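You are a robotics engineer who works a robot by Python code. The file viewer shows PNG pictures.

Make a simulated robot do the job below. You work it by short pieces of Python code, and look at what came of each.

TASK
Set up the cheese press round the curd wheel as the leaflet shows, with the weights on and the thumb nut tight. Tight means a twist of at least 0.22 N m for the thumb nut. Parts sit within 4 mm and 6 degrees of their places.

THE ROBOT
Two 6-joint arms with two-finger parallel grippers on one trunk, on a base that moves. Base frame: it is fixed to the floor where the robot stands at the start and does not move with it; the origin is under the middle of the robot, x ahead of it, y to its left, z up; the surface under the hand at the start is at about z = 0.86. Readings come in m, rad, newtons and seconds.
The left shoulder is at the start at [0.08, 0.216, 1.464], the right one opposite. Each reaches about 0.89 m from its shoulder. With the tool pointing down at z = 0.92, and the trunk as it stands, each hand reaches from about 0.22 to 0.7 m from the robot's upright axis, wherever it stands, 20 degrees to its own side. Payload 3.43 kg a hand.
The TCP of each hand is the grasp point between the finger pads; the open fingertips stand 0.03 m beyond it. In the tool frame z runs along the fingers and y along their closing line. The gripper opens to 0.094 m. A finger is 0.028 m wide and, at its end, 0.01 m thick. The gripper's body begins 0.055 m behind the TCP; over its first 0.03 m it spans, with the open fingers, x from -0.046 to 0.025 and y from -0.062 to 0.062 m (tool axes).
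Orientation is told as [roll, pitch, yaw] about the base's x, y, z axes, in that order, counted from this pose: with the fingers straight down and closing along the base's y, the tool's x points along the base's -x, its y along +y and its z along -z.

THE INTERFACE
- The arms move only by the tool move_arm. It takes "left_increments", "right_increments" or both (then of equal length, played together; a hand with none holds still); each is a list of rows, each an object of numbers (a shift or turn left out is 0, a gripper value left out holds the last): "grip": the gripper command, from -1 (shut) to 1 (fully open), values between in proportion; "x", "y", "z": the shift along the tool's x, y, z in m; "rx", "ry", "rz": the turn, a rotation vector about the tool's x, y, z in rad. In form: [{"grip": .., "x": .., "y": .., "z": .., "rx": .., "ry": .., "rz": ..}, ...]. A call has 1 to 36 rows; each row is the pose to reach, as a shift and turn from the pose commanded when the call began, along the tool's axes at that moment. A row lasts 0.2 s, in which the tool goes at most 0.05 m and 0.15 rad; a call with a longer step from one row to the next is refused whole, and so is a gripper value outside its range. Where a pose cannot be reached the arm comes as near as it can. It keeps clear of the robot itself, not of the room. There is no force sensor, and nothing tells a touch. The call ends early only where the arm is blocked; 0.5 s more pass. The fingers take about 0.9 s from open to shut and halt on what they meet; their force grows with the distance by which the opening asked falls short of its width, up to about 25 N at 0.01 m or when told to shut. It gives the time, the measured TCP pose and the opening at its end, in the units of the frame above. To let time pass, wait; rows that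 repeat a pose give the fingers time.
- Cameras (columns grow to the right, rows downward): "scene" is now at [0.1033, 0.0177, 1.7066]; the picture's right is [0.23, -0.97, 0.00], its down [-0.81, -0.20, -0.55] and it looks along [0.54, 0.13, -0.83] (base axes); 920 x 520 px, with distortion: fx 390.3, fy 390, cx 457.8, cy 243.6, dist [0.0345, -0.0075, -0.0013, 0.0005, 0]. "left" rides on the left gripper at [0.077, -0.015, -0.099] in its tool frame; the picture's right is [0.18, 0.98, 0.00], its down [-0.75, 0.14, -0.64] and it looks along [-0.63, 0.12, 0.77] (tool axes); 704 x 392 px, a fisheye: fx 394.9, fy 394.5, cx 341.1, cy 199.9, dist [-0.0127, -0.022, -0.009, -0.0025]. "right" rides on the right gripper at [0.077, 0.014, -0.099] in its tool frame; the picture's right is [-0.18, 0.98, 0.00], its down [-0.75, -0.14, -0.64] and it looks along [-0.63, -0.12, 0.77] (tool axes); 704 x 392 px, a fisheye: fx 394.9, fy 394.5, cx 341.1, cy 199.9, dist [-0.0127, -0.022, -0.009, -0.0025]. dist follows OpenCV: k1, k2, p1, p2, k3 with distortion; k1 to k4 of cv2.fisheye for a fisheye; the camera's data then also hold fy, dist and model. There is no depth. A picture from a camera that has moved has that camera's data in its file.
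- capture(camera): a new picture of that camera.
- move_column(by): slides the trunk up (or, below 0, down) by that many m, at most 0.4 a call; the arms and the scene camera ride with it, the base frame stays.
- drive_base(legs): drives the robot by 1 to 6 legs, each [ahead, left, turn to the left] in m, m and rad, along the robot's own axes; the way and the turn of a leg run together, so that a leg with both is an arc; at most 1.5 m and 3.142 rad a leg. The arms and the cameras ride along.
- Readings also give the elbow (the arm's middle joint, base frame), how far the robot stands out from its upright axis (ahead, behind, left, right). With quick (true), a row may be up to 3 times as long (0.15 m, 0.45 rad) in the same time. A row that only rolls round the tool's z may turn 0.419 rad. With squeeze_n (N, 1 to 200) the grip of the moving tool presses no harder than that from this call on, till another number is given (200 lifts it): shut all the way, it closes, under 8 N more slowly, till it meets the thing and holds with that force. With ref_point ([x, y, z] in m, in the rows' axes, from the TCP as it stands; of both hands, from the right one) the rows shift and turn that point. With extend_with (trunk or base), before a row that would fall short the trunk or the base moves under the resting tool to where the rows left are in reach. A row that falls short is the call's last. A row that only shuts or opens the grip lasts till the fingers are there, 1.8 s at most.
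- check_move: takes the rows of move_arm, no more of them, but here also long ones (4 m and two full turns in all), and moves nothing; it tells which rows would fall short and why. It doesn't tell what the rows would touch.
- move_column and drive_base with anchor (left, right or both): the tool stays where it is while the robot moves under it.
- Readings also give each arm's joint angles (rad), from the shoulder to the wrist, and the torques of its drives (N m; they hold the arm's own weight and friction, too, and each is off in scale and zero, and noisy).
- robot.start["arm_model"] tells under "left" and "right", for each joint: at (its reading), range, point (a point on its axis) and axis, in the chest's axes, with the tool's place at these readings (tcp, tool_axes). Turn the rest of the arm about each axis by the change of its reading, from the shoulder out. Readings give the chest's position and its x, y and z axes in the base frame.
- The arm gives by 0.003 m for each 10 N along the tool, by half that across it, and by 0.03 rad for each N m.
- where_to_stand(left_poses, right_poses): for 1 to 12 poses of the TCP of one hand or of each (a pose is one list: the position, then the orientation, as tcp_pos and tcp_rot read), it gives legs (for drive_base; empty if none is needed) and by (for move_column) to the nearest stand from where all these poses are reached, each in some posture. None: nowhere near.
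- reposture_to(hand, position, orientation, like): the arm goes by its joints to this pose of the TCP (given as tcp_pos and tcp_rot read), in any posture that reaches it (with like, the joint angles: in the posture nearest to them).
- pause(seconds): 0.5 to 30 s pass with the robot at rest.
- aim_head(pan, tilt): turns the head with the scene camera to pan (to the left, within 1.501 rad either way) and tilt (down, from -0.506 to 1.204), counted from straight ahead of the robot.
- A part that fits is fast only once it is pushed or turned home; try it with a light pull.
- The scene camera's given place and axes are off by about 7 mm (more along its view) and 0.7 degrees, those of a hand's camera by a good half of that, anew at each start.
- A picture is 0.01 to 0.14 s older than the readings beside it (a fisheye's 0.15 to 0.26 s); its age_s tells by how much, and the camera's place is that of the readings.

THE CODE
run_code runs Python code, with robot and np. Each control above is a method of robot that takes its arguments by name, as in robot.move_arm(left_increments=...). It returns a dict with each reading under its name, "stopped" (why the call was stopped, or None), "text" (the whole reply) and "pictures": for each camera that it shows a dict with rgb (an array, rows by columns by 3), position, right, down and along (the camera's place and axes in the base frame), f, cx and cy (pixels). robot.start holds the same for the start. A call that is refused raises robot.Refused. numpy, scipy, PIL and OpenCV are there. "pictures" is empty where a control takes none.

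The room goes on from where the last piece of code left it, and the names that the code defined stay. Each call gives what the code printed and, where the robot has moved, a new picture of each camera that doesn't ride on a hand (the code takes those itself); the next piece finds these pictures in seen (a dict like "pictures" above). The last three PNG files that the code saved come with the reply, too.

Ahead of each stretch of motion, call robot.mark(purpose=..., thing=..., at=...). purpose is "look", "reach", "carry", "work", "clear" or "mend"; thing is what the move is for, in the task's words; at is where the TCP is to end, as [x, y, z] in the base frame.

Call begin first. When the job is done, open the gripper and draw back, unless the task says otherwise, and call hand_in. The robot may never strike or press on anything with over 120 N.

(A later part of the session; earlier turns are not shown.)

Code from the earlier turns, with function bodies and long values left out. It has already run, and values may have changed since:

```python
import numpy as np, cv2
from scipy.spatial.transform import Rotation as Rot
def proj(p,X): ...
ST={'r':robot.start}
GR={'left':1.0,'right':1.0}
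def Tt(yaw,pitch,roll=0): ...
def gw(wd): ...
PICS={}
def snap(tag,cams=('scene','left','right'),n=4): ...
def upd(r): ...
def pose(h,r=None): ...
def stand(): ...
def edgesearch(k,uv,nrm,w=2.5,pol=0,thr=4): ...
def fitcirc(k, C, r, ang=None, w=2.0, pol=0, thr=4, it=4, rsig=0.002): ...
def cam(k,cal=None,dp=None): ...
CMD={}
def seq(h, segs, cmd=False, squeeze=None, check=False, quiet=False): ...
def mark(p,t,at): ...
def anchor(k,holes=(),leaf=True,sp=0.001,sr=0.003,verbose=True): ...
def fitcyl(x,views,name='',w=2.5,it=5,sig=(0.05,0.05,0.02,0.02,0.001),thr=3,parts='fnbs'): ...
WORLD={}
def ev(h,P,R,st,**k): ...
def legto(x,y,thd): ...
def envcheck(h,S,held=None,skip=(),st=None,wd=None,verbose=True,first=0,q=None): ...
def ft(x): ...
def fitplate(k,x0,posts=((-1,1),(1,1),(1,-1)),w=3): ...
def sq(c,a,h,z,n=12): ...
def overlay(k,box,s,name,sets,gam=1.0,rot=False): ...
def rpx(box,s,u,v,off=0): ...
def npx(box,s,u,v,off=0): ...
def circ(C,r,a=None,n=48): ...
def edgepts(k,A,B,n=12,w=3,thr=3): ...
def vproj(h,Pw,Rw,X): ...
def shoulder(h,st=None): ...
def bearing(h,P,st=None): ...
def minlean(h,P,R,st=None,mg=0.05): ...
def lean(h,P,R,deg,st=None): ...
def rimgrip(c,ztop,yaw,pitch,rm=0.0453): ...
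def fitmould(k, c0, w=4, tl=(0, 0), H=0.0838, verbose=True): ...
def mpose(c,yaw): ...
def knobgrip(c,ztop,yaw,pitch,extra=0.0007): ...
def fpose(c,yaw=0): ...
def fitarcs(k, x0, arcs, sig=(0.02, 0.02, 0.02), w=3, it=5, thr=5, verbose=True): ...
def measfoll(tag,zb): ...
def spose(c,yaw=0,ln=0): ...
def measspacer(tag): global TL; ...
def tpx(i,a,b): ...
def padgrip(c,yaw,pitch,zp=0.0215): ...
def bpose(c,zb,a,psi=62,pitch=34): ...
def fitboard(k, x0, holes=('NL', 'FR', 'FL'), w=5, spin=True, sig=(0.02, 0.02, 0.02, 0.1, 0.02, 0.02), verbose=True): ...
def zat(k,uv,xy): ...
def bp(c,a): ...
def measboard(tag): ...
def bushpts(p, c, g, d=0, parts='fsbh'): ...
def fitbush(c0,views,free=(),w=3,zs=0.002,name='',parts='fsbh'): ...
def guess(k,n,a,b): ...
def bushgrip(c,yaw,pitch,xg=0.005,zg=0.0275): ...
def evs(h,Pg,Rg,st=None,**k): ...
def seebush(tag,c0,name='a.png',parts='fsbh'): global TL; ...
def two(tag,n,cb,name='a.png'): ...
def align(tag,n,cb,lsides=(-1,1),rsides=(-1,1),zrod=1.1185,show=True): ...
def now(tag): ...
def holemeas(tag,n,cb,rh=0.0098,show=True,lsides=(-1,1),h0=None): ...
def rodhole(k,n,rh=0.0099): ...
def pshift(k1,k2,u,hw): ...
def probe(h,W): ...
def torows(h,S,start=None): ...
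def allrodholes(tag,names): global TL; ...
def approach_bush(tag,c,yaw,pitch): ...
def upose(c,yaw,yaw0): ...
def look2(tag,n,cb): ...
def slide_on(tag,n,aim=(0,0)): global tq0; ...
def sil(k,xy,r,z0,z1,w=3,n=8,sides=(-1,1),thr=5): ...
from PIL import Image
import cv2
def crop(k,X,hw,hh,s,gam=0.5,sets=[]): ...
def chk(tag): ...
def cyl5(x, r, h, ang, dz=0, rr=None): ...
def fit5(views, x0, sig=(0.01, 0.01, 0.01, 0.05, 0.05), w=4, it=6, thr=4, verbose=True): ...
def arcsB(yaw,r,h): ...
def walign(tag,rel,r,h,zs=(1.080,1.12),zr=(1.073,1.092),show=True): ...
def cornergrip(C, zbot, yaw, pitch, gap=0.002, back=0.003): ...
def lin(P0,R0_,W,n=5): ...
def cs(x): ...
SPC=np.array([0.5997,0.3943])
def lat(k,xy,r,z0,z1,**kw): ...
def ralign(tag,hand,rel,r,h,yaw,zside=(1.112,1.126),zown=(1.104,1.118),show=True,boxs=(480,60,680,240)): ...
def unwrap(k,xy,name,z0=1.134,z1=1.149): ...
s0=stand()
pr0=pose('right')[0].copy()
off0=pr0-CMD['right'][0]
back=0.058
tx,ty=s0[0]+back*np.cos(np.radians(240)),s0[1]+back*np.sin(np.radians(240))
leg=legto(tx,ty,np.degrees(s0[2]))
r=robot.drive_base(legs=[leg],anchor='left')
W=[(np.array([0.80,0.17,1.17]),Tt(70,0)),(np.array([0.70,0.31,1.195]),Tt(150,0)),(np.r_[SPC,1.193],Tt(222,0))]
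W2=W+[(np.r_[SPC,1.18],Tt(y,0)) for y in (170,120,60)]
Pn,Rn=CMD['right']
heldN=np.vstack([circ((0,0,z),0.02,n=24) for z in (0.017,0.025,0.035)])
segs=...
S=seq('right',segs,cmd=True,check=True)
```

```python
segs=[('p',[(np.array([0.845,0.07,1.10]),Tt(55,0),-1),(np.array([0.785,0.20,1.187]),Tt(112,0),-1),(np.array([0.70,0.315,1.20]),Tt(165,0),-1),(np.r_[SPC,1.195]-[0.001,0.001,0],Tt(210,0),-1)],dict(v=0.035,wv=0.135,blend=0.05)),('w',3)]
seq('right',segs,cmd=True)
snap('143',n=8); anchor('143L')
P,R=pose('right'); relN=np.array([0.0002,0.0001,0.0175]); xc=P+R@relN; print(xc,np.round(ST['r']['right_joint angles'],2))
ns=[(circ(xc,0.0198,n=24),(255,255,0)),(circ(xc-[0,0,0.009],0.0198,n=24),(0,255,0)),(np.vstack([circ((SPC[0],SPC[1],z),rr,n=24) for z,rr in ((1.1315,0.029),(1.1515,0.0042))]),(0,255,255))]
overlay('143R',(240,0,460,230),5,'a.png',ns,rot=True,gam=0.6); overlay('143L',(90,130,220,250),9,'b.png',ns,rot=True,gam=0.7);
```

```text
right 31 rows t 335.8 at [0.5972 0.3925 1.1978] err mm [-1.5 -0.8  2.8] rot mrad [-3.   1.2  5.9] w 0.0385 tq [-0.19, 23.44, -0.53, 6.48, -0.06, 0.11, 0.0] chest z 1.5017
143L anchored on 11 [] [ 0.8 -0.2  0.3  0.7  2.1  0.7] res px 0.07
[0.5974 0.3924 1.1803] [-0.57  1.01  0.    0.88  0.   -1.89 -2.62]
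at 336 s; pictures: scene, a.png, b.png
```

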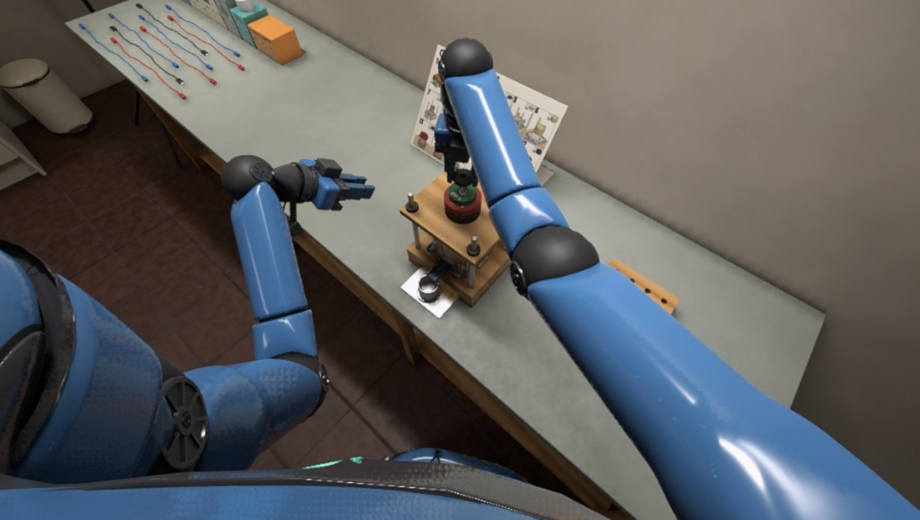

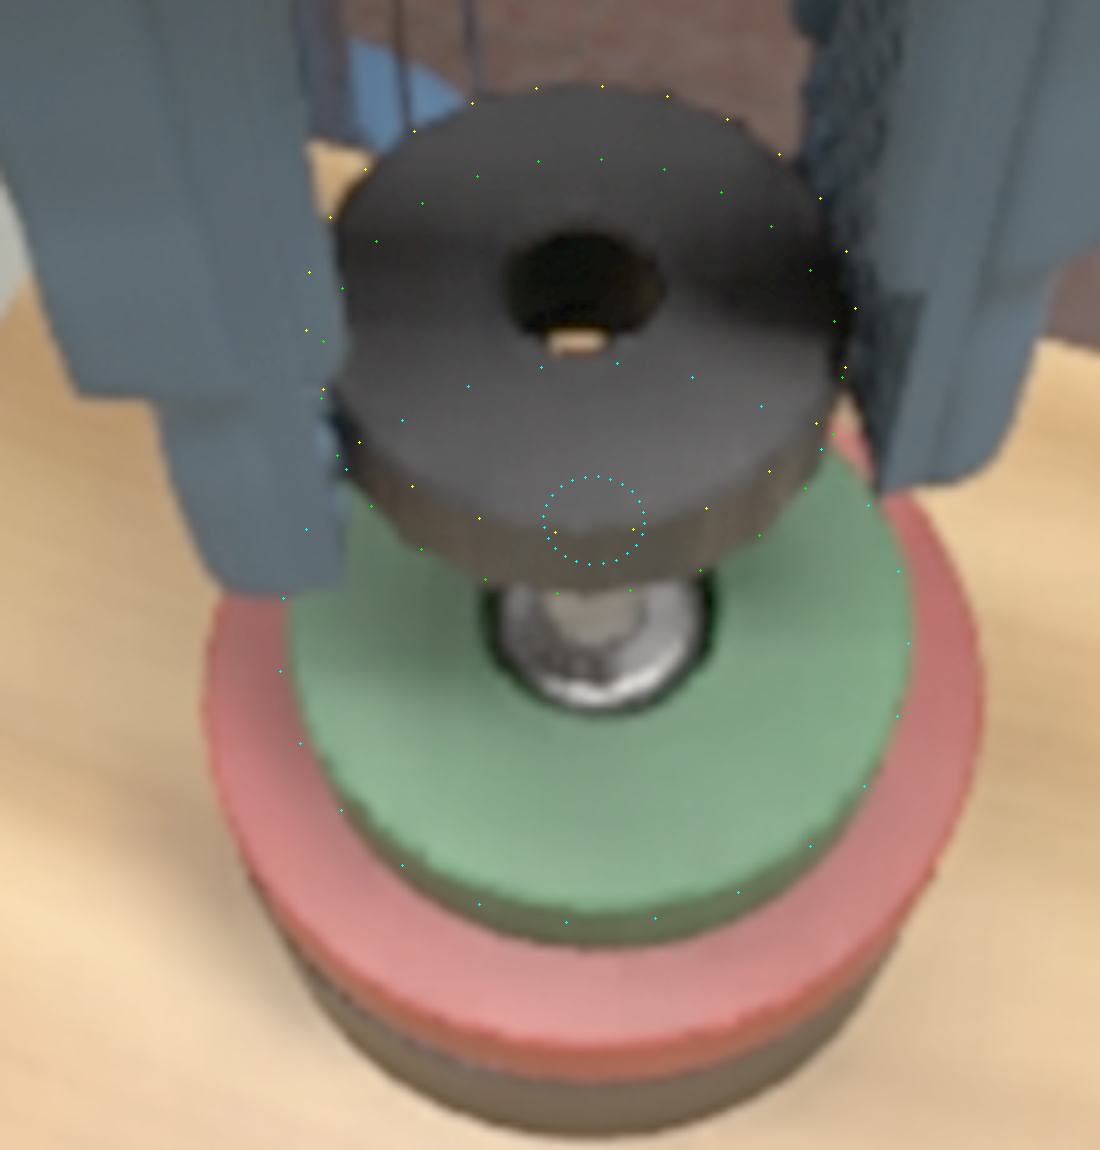

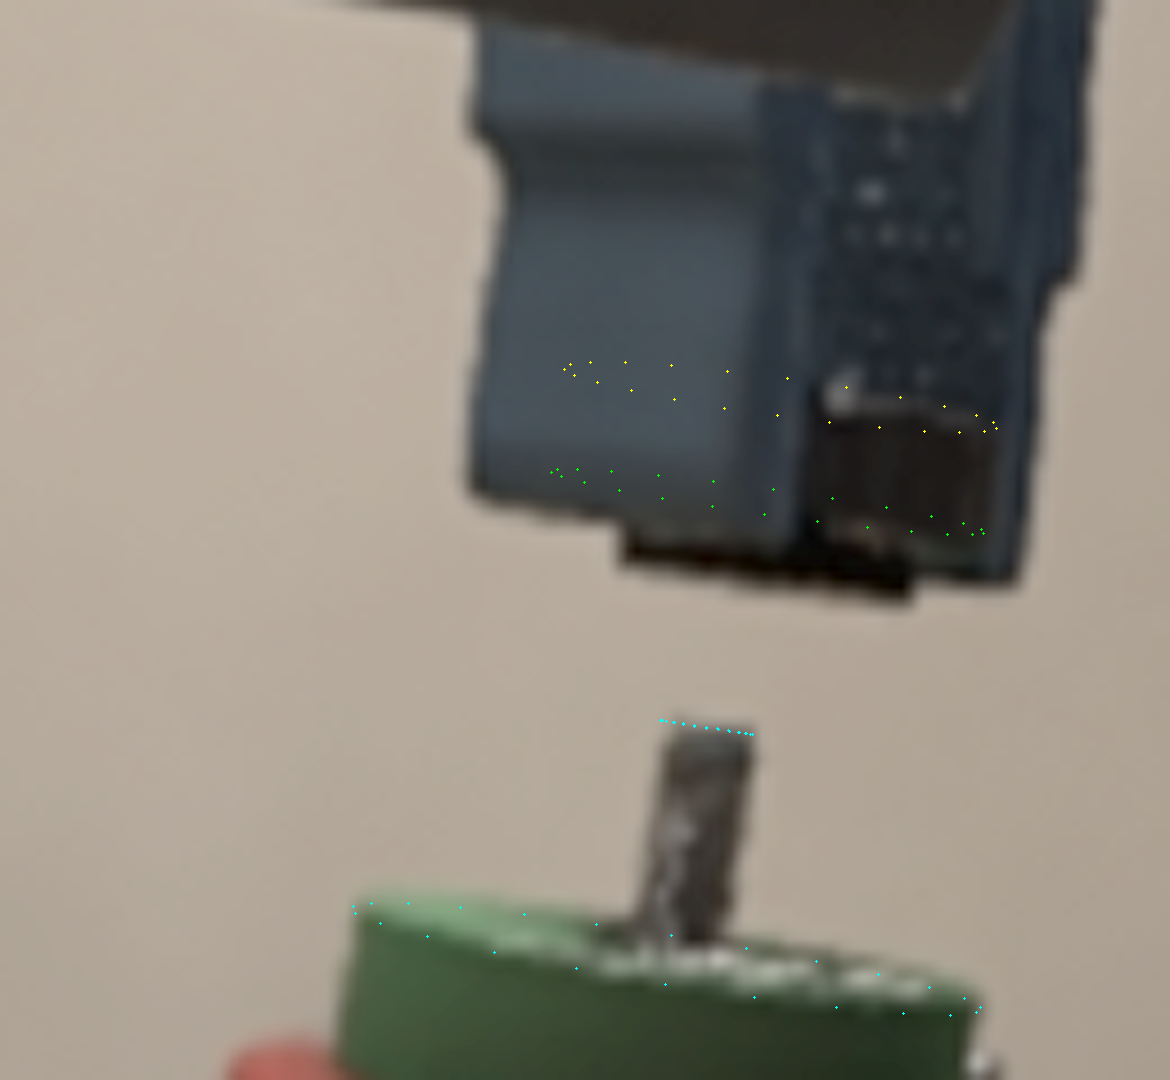

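```python
def hedge(k,xy,r,z,w=4,pol=0,ts=np.linspace(-0.6,0.6,7),thr=3):
    # height of a horizontal edge seen edge-on, near side of a circle of radius r
    p=cam(k); d=xy-p['position'][:2]; d/=np.linalg.norm(d); s=np.array([-d[1],d[0]])
    X=np.array([np.r_[xy+s*r*t-d*r*np.sqrt(1-t*t),z] for t in ts]); uv=proj(p,X); n=proj(p,X+[0,0,0.001])-uv; sc=np.linalg.norm(n,axis=1); n/=sc[:,None]
    off,ok,st=edgesearch(k,uv,n,w,pol,thr); return z+np.median((off/sc)[ok])*0.001 if ok.any() else np.nan
def nalign(tag,show=True,hz=0.0335):
    k=tag+'L'; P,R=pose('right'); xc=P+R@relN; zb=P[2]-hz
    zt=hedge(k,SPC,0.003,1.1515); zh=hedge(k,xc[:2],0.0125,zb,ts=np.array([-0.9,-0.8,-0.7,0.7,0.8,0.9]))
    s,l,w=lat(k,SPC,0.0045,1.137,min(1.149,zh-0.002),thr=3); s2,l2,w2=lat(k,xc[:2],0.0132,zh+0.001,zh+0.0024,thr=3)
    a=l2+(xc[:2]-SPC)@s2-l
    print('L: stud top %.4f hub bottom %.4f (tool z %.4f) stud %.2f/%.1f hub %.2f/%.1f nut-stud %.2f'%(zt,zh,P[2]-zh,l*1e3,w*1e3,l2*1e3,w2*1e3,a*1e3),np.round(s,2))
    return s,a,zt,zh
s,a,zt,zh=nalign('143')
k='143R'; p=cam(k)
xn=fitcyl(np.r_[xc,0.0198,xc[2]-0.009],[k],'',sig=(0.05,0.05,0.00001,0.02,0.02),parts='fb',w=3)
bn=fitcirc(k,xn[:3],0.0057,pol=1); print('bore',bn['c'],bn['r'],bn['rms'])
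xg=fitarcs(k,np.r_[SPC,1.1315],[(0.029,0,210+180+np.arange(-100,101,5),0),(0.0107,0,210+180+np.arange(-90,91,10),1)],sig=(0.02,0.02,0.02))
xg2=fitarcs(k,np.r_[SPC,1.1315],[(0.029,0,210+180+np.arange(-100,101,5),0),(0.0107,0,210+180+np.arange(-90,91,10),1)],sig=(0.02,0.02,0.00001))
d=xn[:2]-p['position'][:2]; d/=np.linalg.norm(d); sR=np.array([-d[1],d[0]]); print('R lateral',sR,(xn[:2]-xg2[:2])@sR*1e3,(bn['c'][:2]-xg2[:2])@sR*1e3,'depth',(xn[:2]-xg2[:2])@d*1e3)
print(np.linalg.solve(np.array([s,sR]),[a,(xn[:2]-xg2[:2])@sR])*1e3)
```

```text
L: stud top 1.1516 hub bottom 1.1638 (tool z 0.0340) stud -0.57/8.5 hub -0.60/27.2 nut-stud -2.83 [0.5  0.86]
         [0.5971 0.3924 1.1803 0.0197 1.1706] rms 0.37 [('143R', 32)]
bore [0.5972 0.3925 1.1803] 0.005583587852679107 0.3361273033513379
143R [0.5978 0.3945 1.1306] rms 0.33 [40, 16]
143R [0.5981 0.3945 1.1315] rms 0.33 [40, 19]
R lateral [ 0.3467 -0.938 ] 1.6408105830995898 1.557295215514265 depth 1.6876311764969738
[-1.5975 -2.3399]
at 336 s; pictures: none, as the robot has not moved
```

```python
PR,RR=CMD['right']
seq('right',[('p',[(PR+[0.0013,0.0021,-0.0085],RR,-1)],dict(v=0.004)),('w',3)],cmd=True)
def nlook(tag,yaw,show=True):
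    snap(tag,('left','right'),n=6); anchor(tag+'L',verbose=False)
    s,a,zt,zh=nalign(tag,hz=0.034)
    P,R=pose('right'); xc=P+R@relN; k=tag+'R'; p=cam(k)
    xn=fitcyl(np.r_[xc,0.0198,xc[2]-0.009],[k],'',sig=(0.05,0.05,0.00001,0.02,0.02),parts='fb',w=3)
    zg=1.1315+(P[2]-0.034-zh)
    xg=fitarcs(k,np.r_[SPC-[0.001,0],zg],[(0.029,0,yaw+180+np.arange(-75,76,5),0)],sig=(0.02,0.02,0.00001),w=4)
    d=xn[:2]-p['position'][:2]; d/=np.linalg.norm(d); sR=np.array([-d[1],d[0]]); print('R: nut-green',np.round((xn[:2]-xg[:2])*1e3,2),'lat',round((xn[:2]-xg[:2])@sR*1e3,2))
    dd=np.linalg.solve(np.array([s,sR]),[a,(xn[:2]-xg[:2])@sR]); print('nut - stud',np.round(dd*1e3,2))
    if show:
        overlay(k,(240,30,460,230),4,'a.png',[],rot=True,gam=0.6); overlay(tag+'L',(90,120,220,230),8,'b.png',[],rot=True,gam=0.6)
    return dd
tq0=np.array(ST['r']['right_joint torques'])
dd=nlook('144',210)
```

```text
right 7 rows t 337.3 at [0.6002 0.3954 1.1895] err mm [ 0.2 -0.   3. ] rot mrad [-1.7 -0.3  4.8] w 0.0385 tq [-0.11, 22.81, -0.53, 6.92, -0.06, 0.03, -0.03] chest z 1.5017
L: stud top 1.1516 hub bottom 1.1551 (tool z 0.0345) stud -0.61/8.3 hub -1.80/27.3 nut-stud 0.09 [0.5  0.86]
         [0.6002 0.3953 1.172  0.0198 1.1622] rms 0.31 [('144R', 30)]
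144R [0.5991 0.3951 1.132 ] rms 0.26 [29]
R: nut-green [1.04 0.15] lat 0.22
nut - stud [ 0.36 -0.1 ]
at 337 s; pictures: scene, a.png, b.png
```

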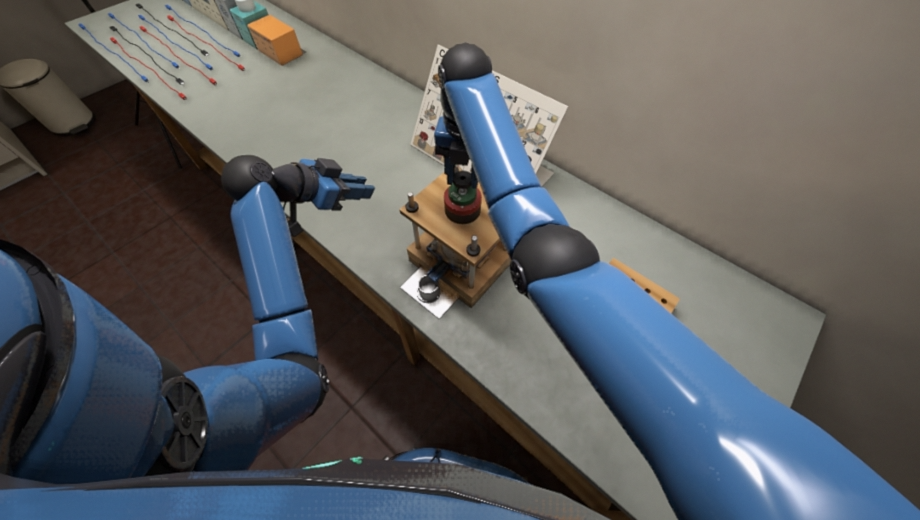

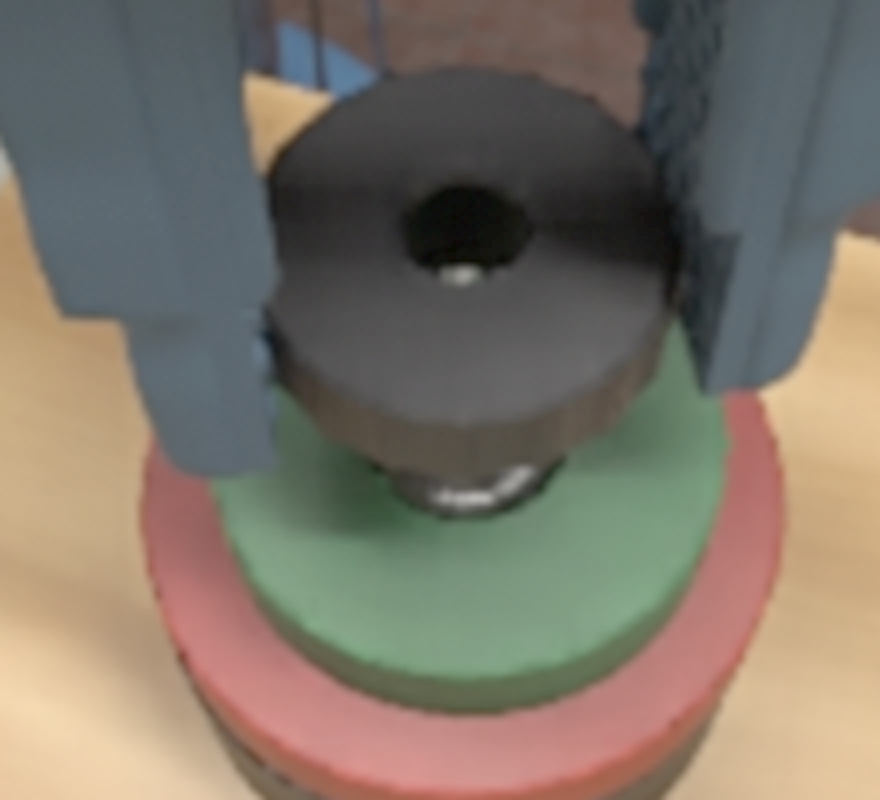

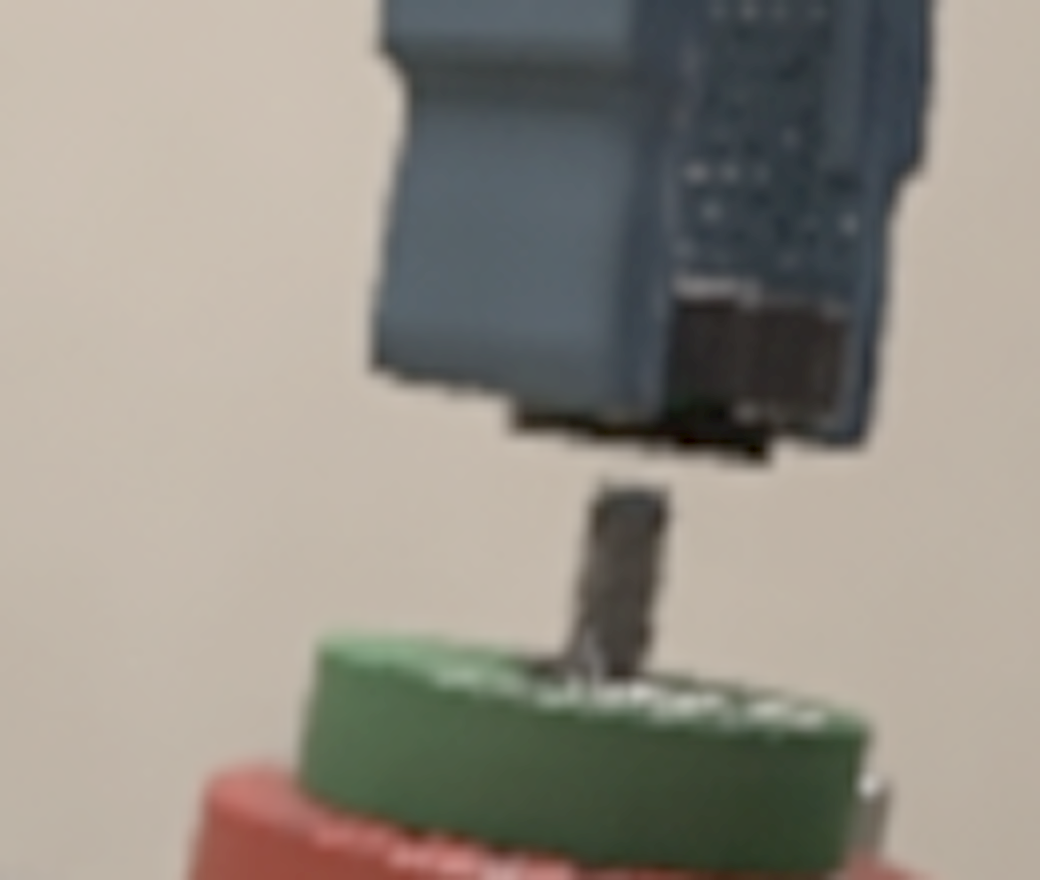

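```python
PR,RR=CMD['right']
seq('right',[('p',[(PR+[-0.0003,0,-0.0065],RR,-1)],dict(v=0.0025)),('w',2)],cmd=True)
def nside(tag,show=True,n=4,own=True):
    snap(tag,('left','right') if own else ('left',),n=n); anchor(tag+'L',verbose=False)
    print('dtq',np.round(np.array(ST['r']['right_joint torques'])-tq0,2))
    o=nalign(tag,hz=HZ[0])
    if show:
        b=overlay(tag+'L',(100,110,210,220),7,None,[],rot=True,gam=0.6)
        if own: a=overlay(tag+'R',(255,37,447,230),4,None,[],rot=True,gam=0.6)[:770]; b=np.hstack([a,b])
        Image.fromarray(b).save('b.png')
    return o
HZ=[0.034]
o=nside('145')
```

```text
right 6 rows t 338.6 at [0.5988 0.3935 1.1808] err mm [-0.9 -1.9  0.8] rot mrad [-3.4 -0.4  4.9] w 0.0385 tq [-0.11, 22.86, -0.33, 7.12, -0.08, 0.01, -0.03] chest z 1.5017
dtq [ 0.    0.05  0.2   0.2  -0.02 -0.02  0.  ]
L: stud top 1.1501 hub bottom 1.1479 (tool z 0.0329) stud -0.82/8.3 hub 0.17/27.3 nut-stud -0.06 [0.5  0.86]
at 339 s; pictures: scene, b.png
```

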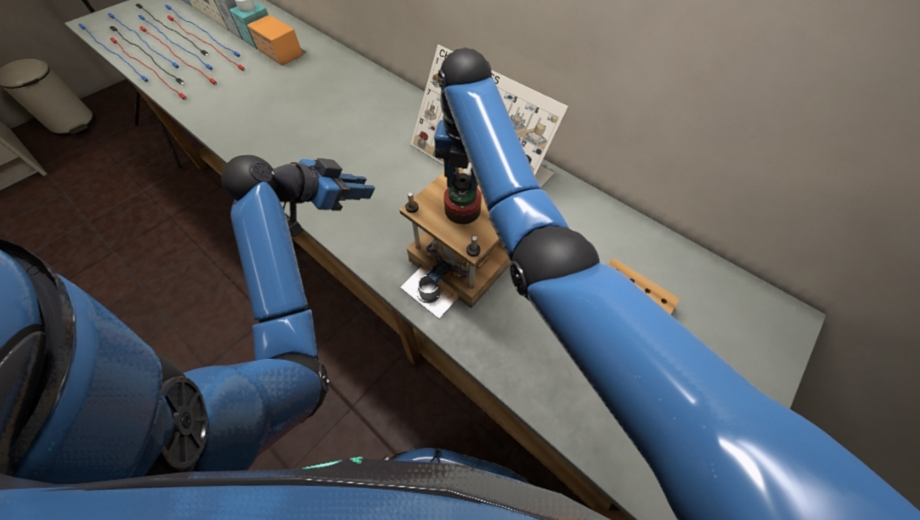

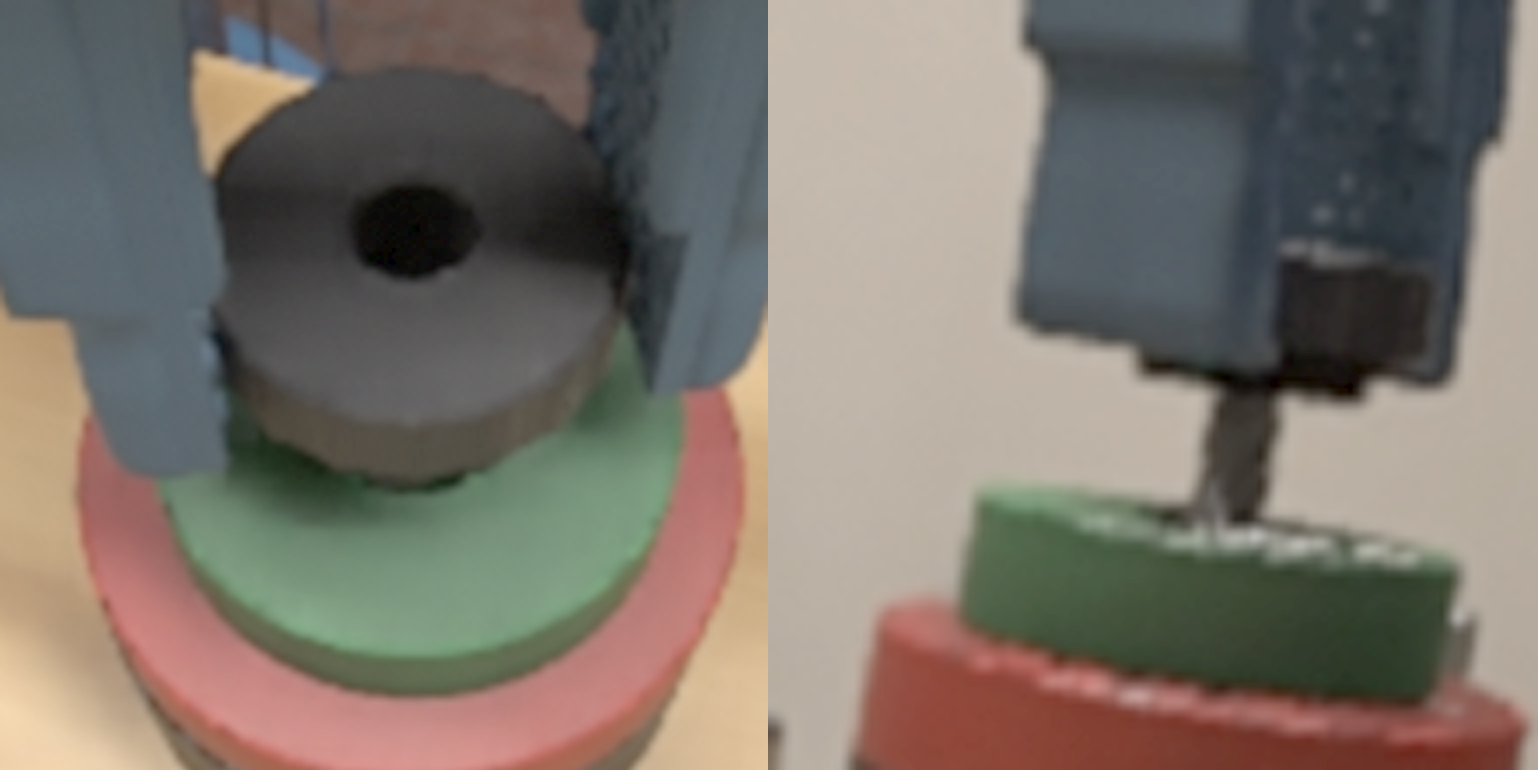

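```python
for i in range(4):
    PR,RR=CMD['right']
    seq('right',[('p',[(PR+[0,0,-0.0035],RR,-1)],dict(v=0.002)),('w',1)],cmd=True,quiet=True)
    dt=np.array(ST['r']['right_joint torques'])-tq0; print(i,np.round(dt,2),pose('right')[0],CMD['right'][0])
    if dt[1]<-1.2 or dt[3]<-0.7: break
o=nside('146')
```

```text
right 4 rows t 339.5 at [0.599  0.3943 1.1788] err mm [-0.7 -1.1  2.3] rot mrad [-4.   1.5  4.7] w 0.0385 tq [0.11, 22.97, -0.41, 6.68, 0.0, 0.1, -0.04] chest z 1.5017
0 [ 0.22  0.16  0.12 -0.24  0.06  0.07 -0.01] [0.599  0.3943 1.1788] [0.5997 0.3954 1.1765]
right 4 rows t 340.4 at [0.5999 0.3937 1.1739] err mm [ 0.2 -1.7  0.9] rot mrad [-3.1 -0.2  4.1] w 0.0385 tq [0.0, 22.98, -0.27, 7.07, -0.05, 0.08, -0.05] chest z 1.5017
1 [ 0.11  0.17  0.26  0.15  0.01  0.05 -0.02] [0.5999 0.3937 1.1739] [0.5997 0.3954 1.173 ]
right 4 rows t 341.3 at [0.6001 0.394  1.1739] err mm [ 0.4 -1.4  4.4] rot mrad [-2.5  1.7  5.2] w 0.0385 tq [-0.04, 21.36, -0.34, 6.5, -0.05, 0.26, -0.05] chest z 1.5017
2 [ 0.07 -1.45  0.19 -0.42  0.01  0.23 -0.02] [0.6001 0.394  1.1739] [0.5997 0.3954 1.1695]
dtq [ 0.07 -1.45  0.19 -0.42  0.01  0.23 -0.02]
L: stud top 1.1533 hub bottom 1.1391 (tool z 0.0348) stud -0.50/8.4 hub -0.48/27.7 nut-stud 0.01 [0.5  0.86]
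at 341 s; pictures: scene, b.png
```

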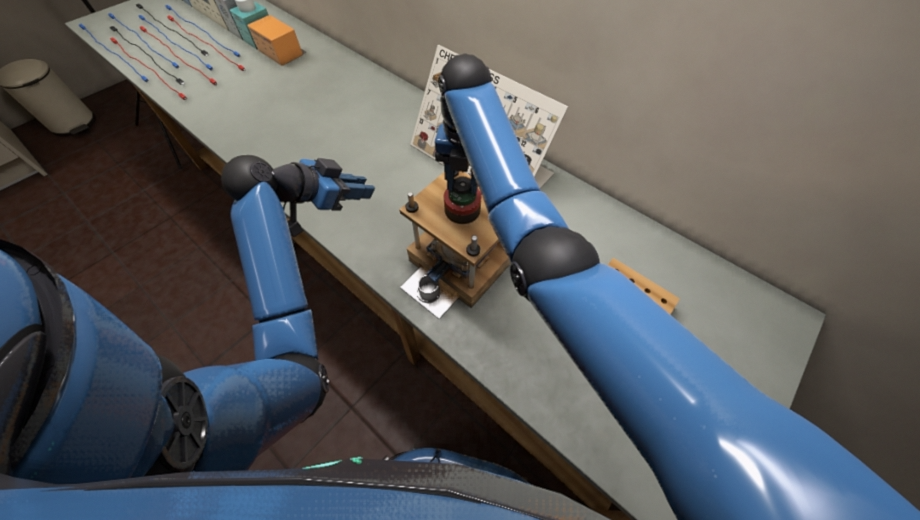

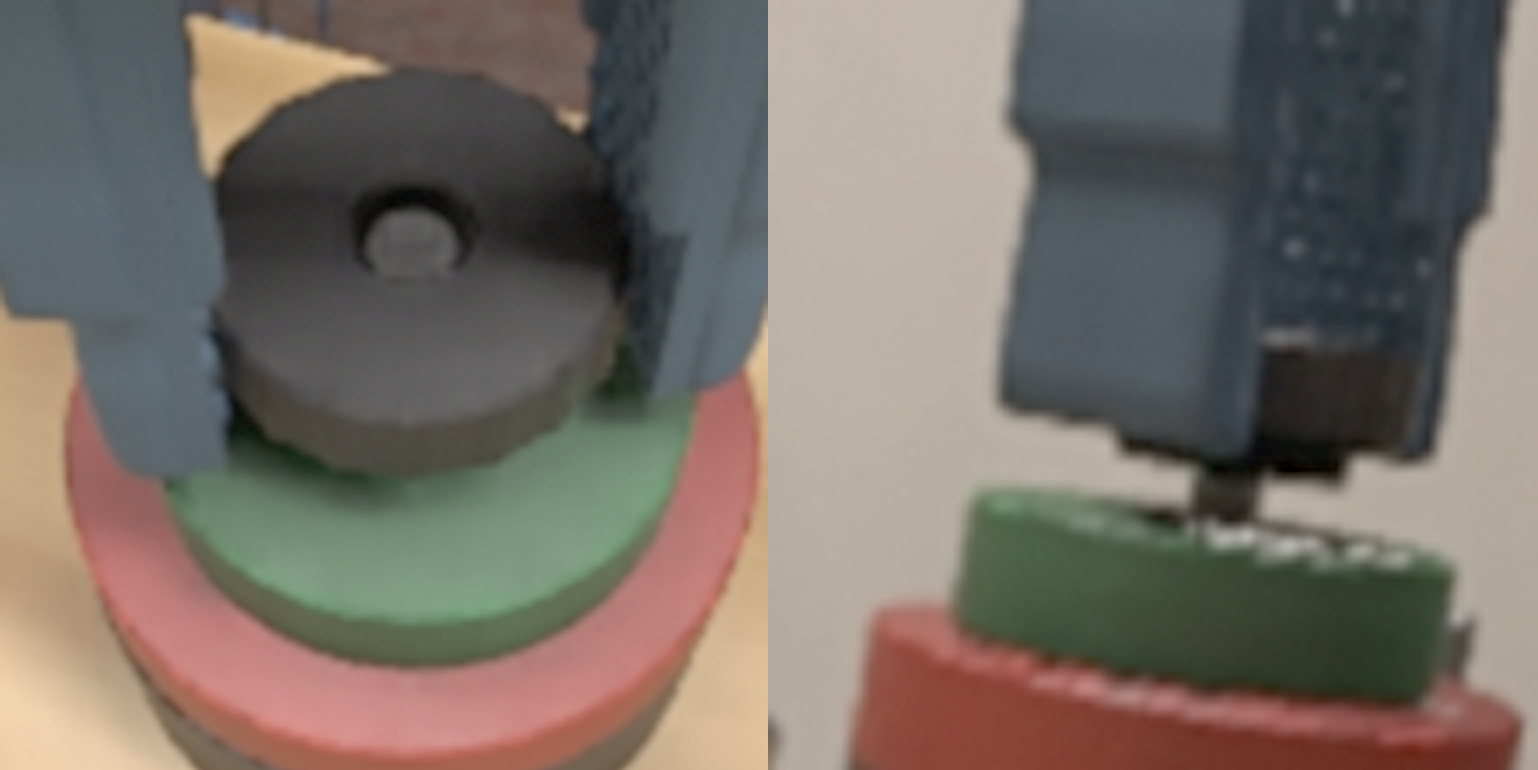

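```python
mark('work','thumb nut',[0.5997,0.3945,1.166])
def roll(deg,step=0.3,feed=0.0015,grip=-1,wait=1,squeeze=None,shift=(0,0,0),pre=[]):
    P,R=CMD['right']; th=np.radians(deg); n=int(np.ceil(abs(th)/step))
    fr=np.arange(1,n+1)/n
    if n>=5:
        w=np.ones(n); w[0]=w[-1]=0.55; fr=np.cumsum(w)/w.sum()
        while abs(th)*np.max(np.diff(np.r_[0,fr]))>step+1e-9:
            n+=1; w=np.ones(n); w[0]=w[-1]=0.55; fr=np.cumsum(w)/w.sum()
    sh=R.T@np.array(shift,float)+np.array([0,0,feed*th/2/np.pi])
    rows=list(pre)+[dict(rz=float(th*f),x=float(sh[0]*f),y=float(sh[1]*f),z=float(sh[2]*f),grip=float(grip)) for f in fr]
    rows+= [dict(rows[-1]) for _ in range(wait)]
    kw={} if squeeze is None else dict(squeeze_n=squeeze)
    r=robot.move_arm(right_increments=rows,**kw); upd(r); GR['right']=grip
    CMD['right']=(P+R@sh,R@Rot.from_rotvec([0,0,th]).as_matrix())
    Pm,Rm=pose('right'); er=Rot.from_matrix(CMD['right'][1].T@Rm).as_rotvec()
    print('t',r['t'],r['stopped'],len(rows),'rows err',np.round((Pm-CMD['right'][0])*1e3,1),'rot',np.round(er*1e3),'J7',round(r['right_joint angles'][6],3),'w',r['right_gripper_width'],'dtq',np.round(np.array(r['right_joint torques'])-tq0,2))
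    return r
try: r=roll(150,step=0.25)
except robot.Refused as e: print('refused',e)
o=nside('147')
```

```text
t 344.1 None 13 rows err [-0.6 -0.2  3.1] rot [3. 4. 5.] J7 0.005 w 0.0385 dtq [-0.68 -1.68  0.29 -0.48  0.32  0.19  0.04]
dtq [-0.68 -1.68  0.29 -0.48  0.32  0.19  0.04]
L: stud top nan hub bottom 1.1385 (tool z 0.0335) stud 0.86/8.4 hub 0.79/27.1 nut-stud 0.12 [0.5  0.86]
at 344 s; pictures: scene, b.png
```

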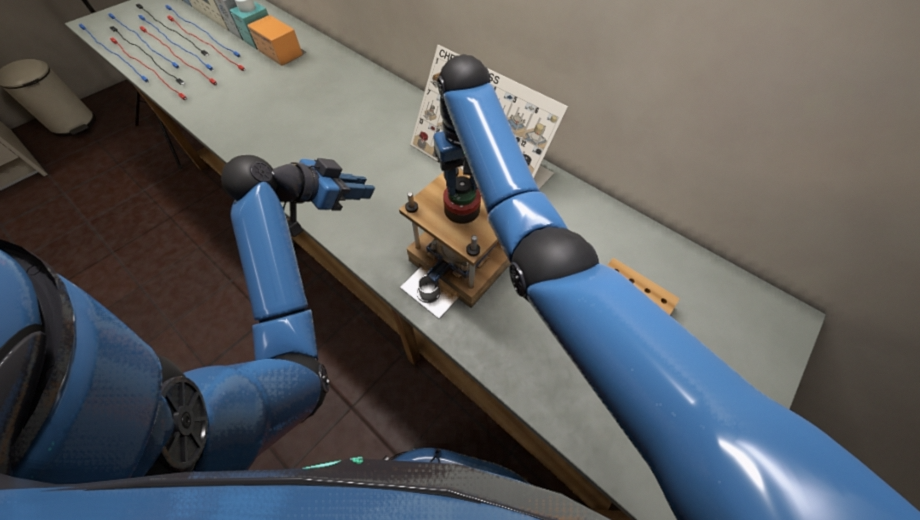

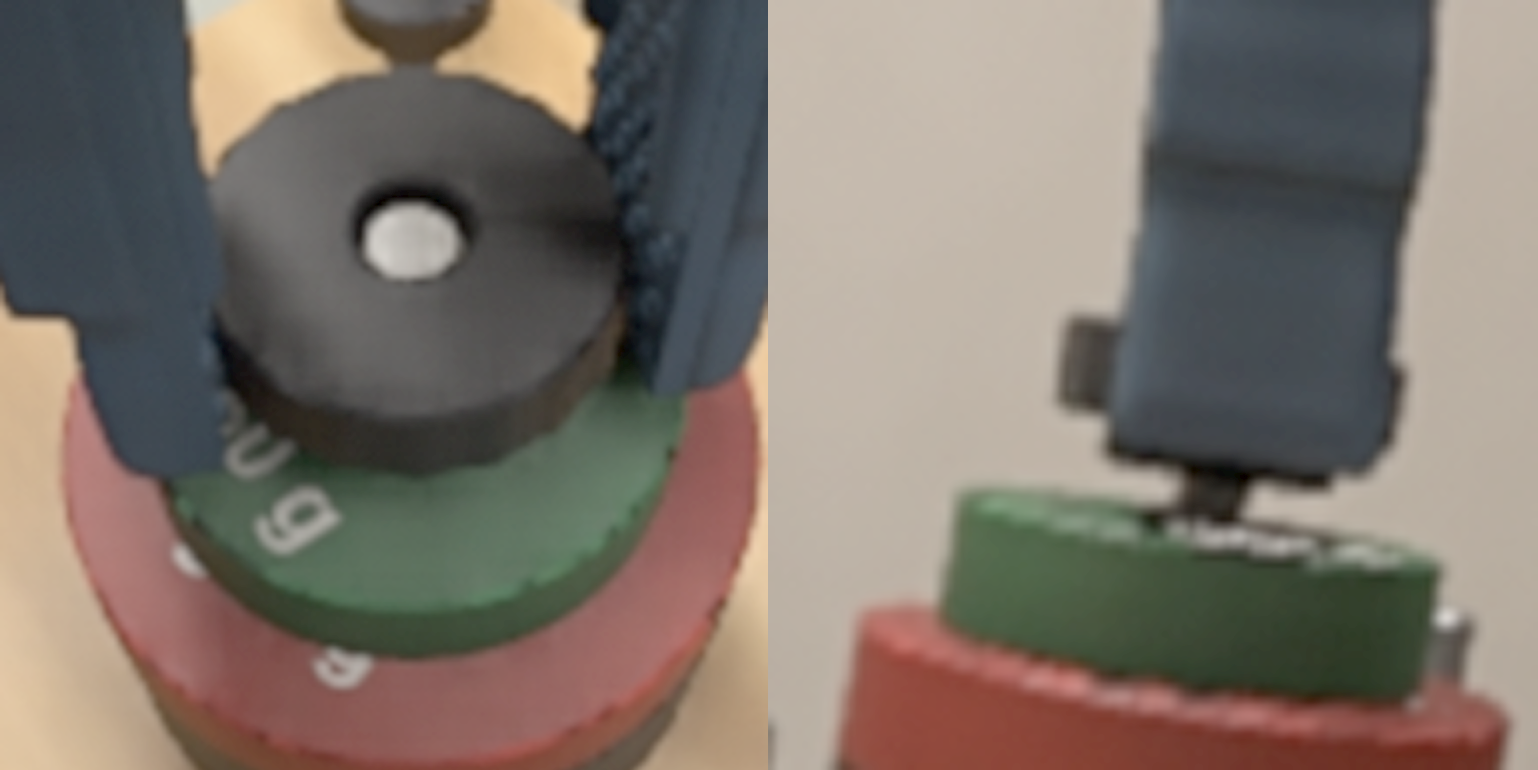

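```python
A_=np.asarray(PICS['146L']['rgb']).astype(float); B_=np.asarray(PICS['147L']['rgb']).astype(float)
D=np.dstack([A_.mean(2),B_.mean(2),B_.mean(2)])[::-1,::-1]
D=np.clip((D/200)**0.7*255,0,255).astype(np.uint8)
Image.fromarray(cv2.resize(np.ascontiguousarray(D[130:392,330:704]),None,fx=4,fy=4,interpolation=cv2.INTER_CUBIC)).save('a.png')
P,R=pose('right'); xc=P+R@relN
s,l,w=lat('147L',xc[:2],0.0198,xc[2]-0.006,xc[2]-0.002,thr=3); print('disc',l,w,'nut rel TCP reading',(l+(xc[:2]-P[:2])@s))
pf=P+R@np.array([0,0.028,0]); s,l,w=lat('147L',pf[:2],0.014,P[2]-0.014,P[2]-0.008,thr=3); print('finger',l,w)
```

```text
disc 0.0008345980842428425 0.04044509502709363 nut rel TCP reading 0.0005723168255529317
finger -0.0015070609643620825 0.028875155535687338
at 344 s; pictures: a.png
```

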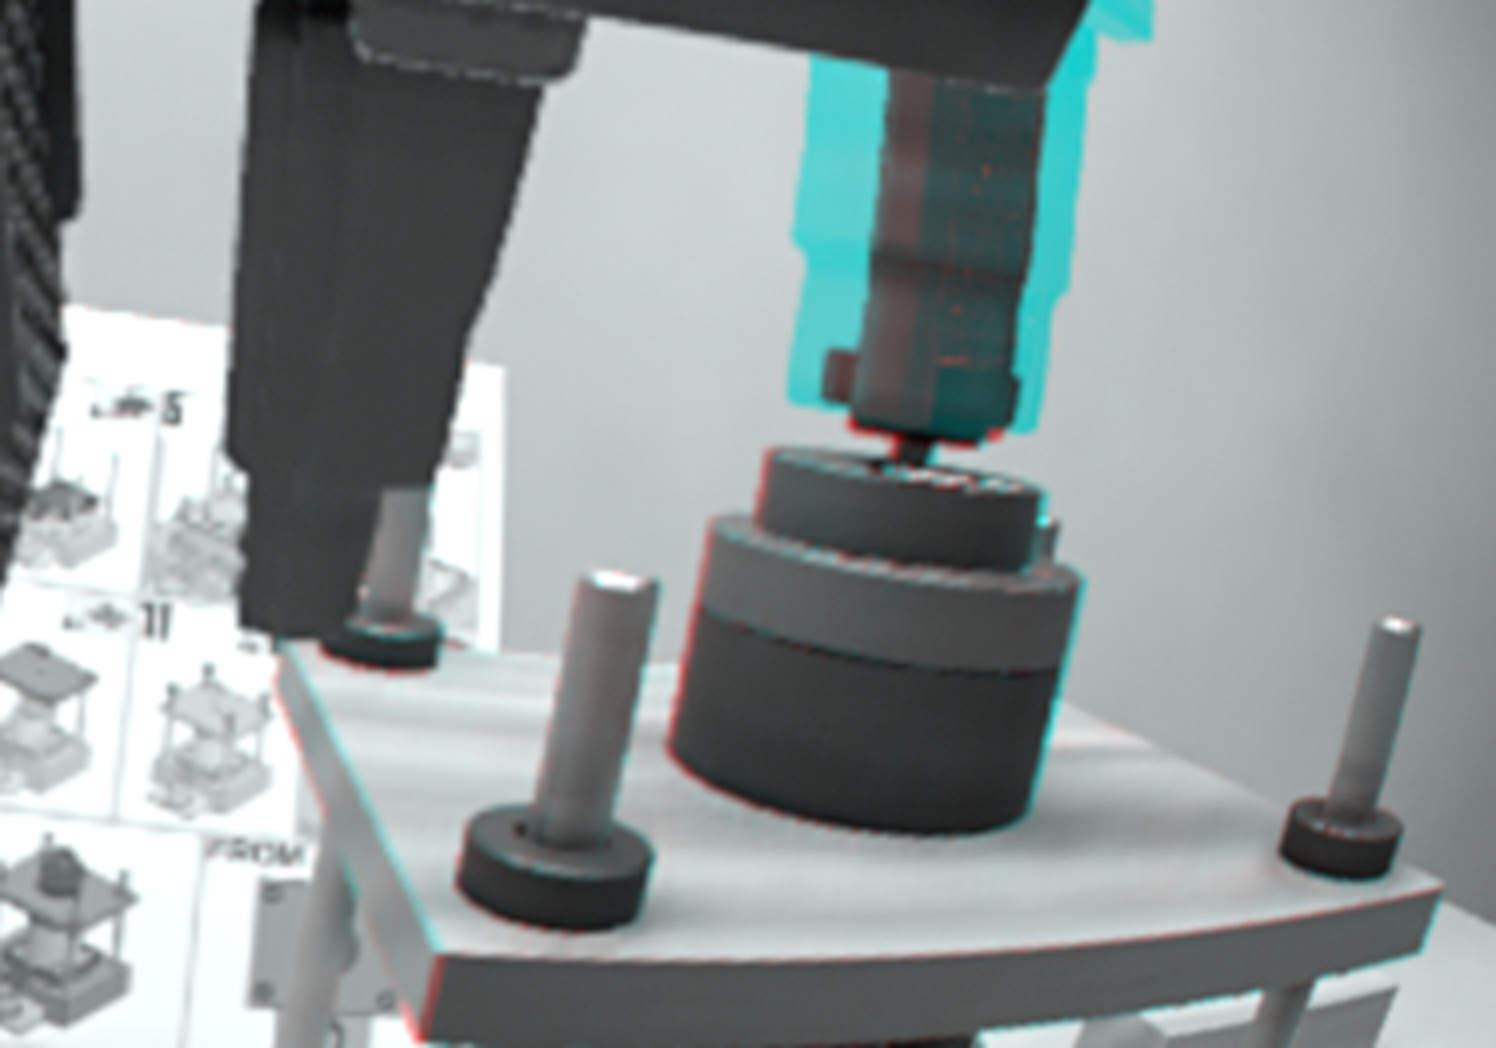

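```python
sL=np.array([0.5,0.866,0])
r=roll(165,step=0.35,shift=-0.0007*sL+[0,0,0.0004])
o=nside('148')
def gap(tag):
    k=tag+'L'; P,R=pose('right')
    zg=hedge(k,SPC,0.029,1.1318,ts=np.array([-0.97,-0.93,0.93,0.97]),w=2.5)
    return zg
```

```text
t 346.4 None 11 rows err [-0.  -0.6  2.6] rot [-1.  2.  1.] J7 2.88 w 0.0385 dtq [-0.12 -3.    0.26 -1.01  0.04 -0.27  0.05]
dtq [-0.12 -3.    0.26 -1.01  0.04 -0.27  0.05]
L: stud top nan hub bottom 1.1383 (tool z 0.0329) stud -0.34/8.2 hub -0.27/27.2 nut-stud 0.05 [0.5  0.86]
at 346 s; pictures: scene, b.png
```

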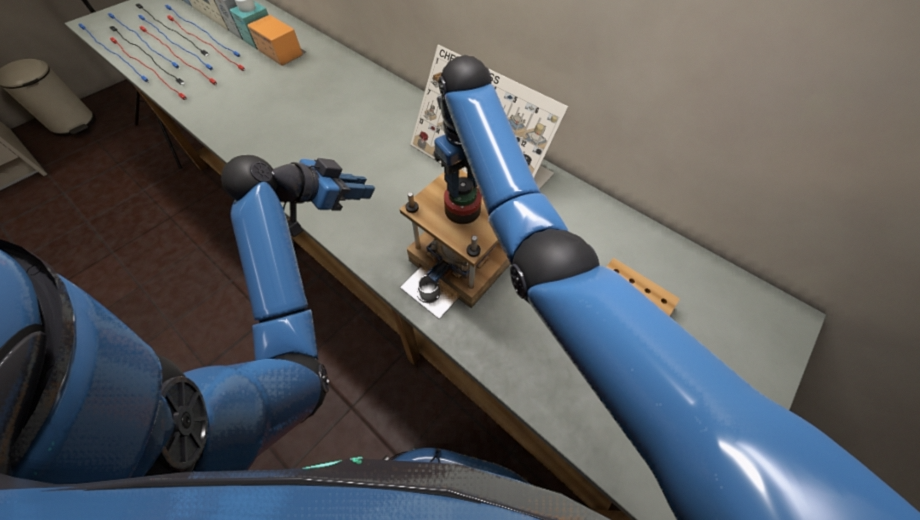

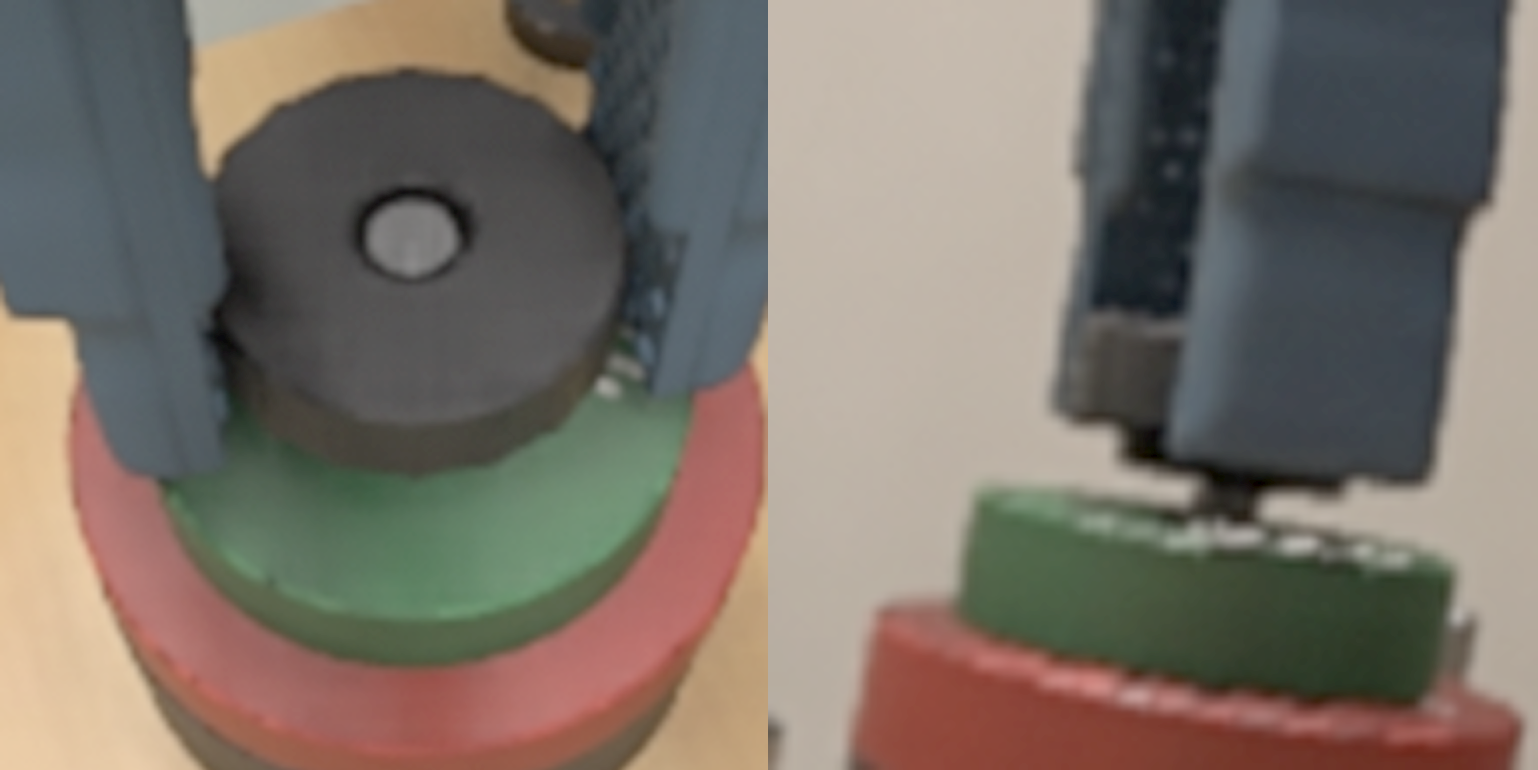

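```python
def back(deg=330,lift=0.0,shift=(0,0,0),squeeze=None):
    P,R=CMD['right']; th=-np.radians(deg); g=gw(0.049); n=15
    w=np.ones(n); w[0]=w[-1]=0.55; fr=np.cumsum(w)/w.sum()
    sh=R.T@(np.array(shift,float)+[0,0,lift])
    rows=[dict(grip=float(g))]+[dict(rz=float(th*f),x=float(sh[0]*f),y=float(sh[1]*f),z=float(sh[2]*f),grip=float(g)) for f in fr]
    rows+=[dict(rows[-1]),dict(rows[-1],grip=-1.0)]
    kw={} if squeeze is None else dict(squeeze_n=squeeze)
    r=robot.move_arm(right_increments=rows,**kw); upd(r); GR['right']=-1
    CMD['right']=(P+R@sh,R@Rot.from_rotvec([0,0,th]).as_matrix())
    print('t',r['t'],r['stopped'],'err',np.round((pose('right')[0]-CMD['right'][0])*1e3,1),'J7',round(r['right_joint angles'][6],3),'w',r['right_gripper_width'],'dtq',np.round(np.array(r['right_joint torques'])-tq0,2))
    return r
try:
    r=back(330,lift=0.0018)
    o=nside('149')
except robot.Refused as e: print('refused',e)
```

```text
t 352.1 None err [ 0.2 -1.   1.5] J7 -2.88 w 0.0385 dtq [-0.29 -0.56  0.1  -1.03  0.04 -0.18 -0.04]
dtq [-0.29 -0.56  0.1  -1.03  0.04 -0.18 -0.04]
L: stud top nan hub bottom 1.1383 (tool z 0.0336) stud 0.11/8.4 hub 0.54/27.2 nut-stud 0.01 [0.5  0.86]
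at 352 s; pictures: scene, b.png
```

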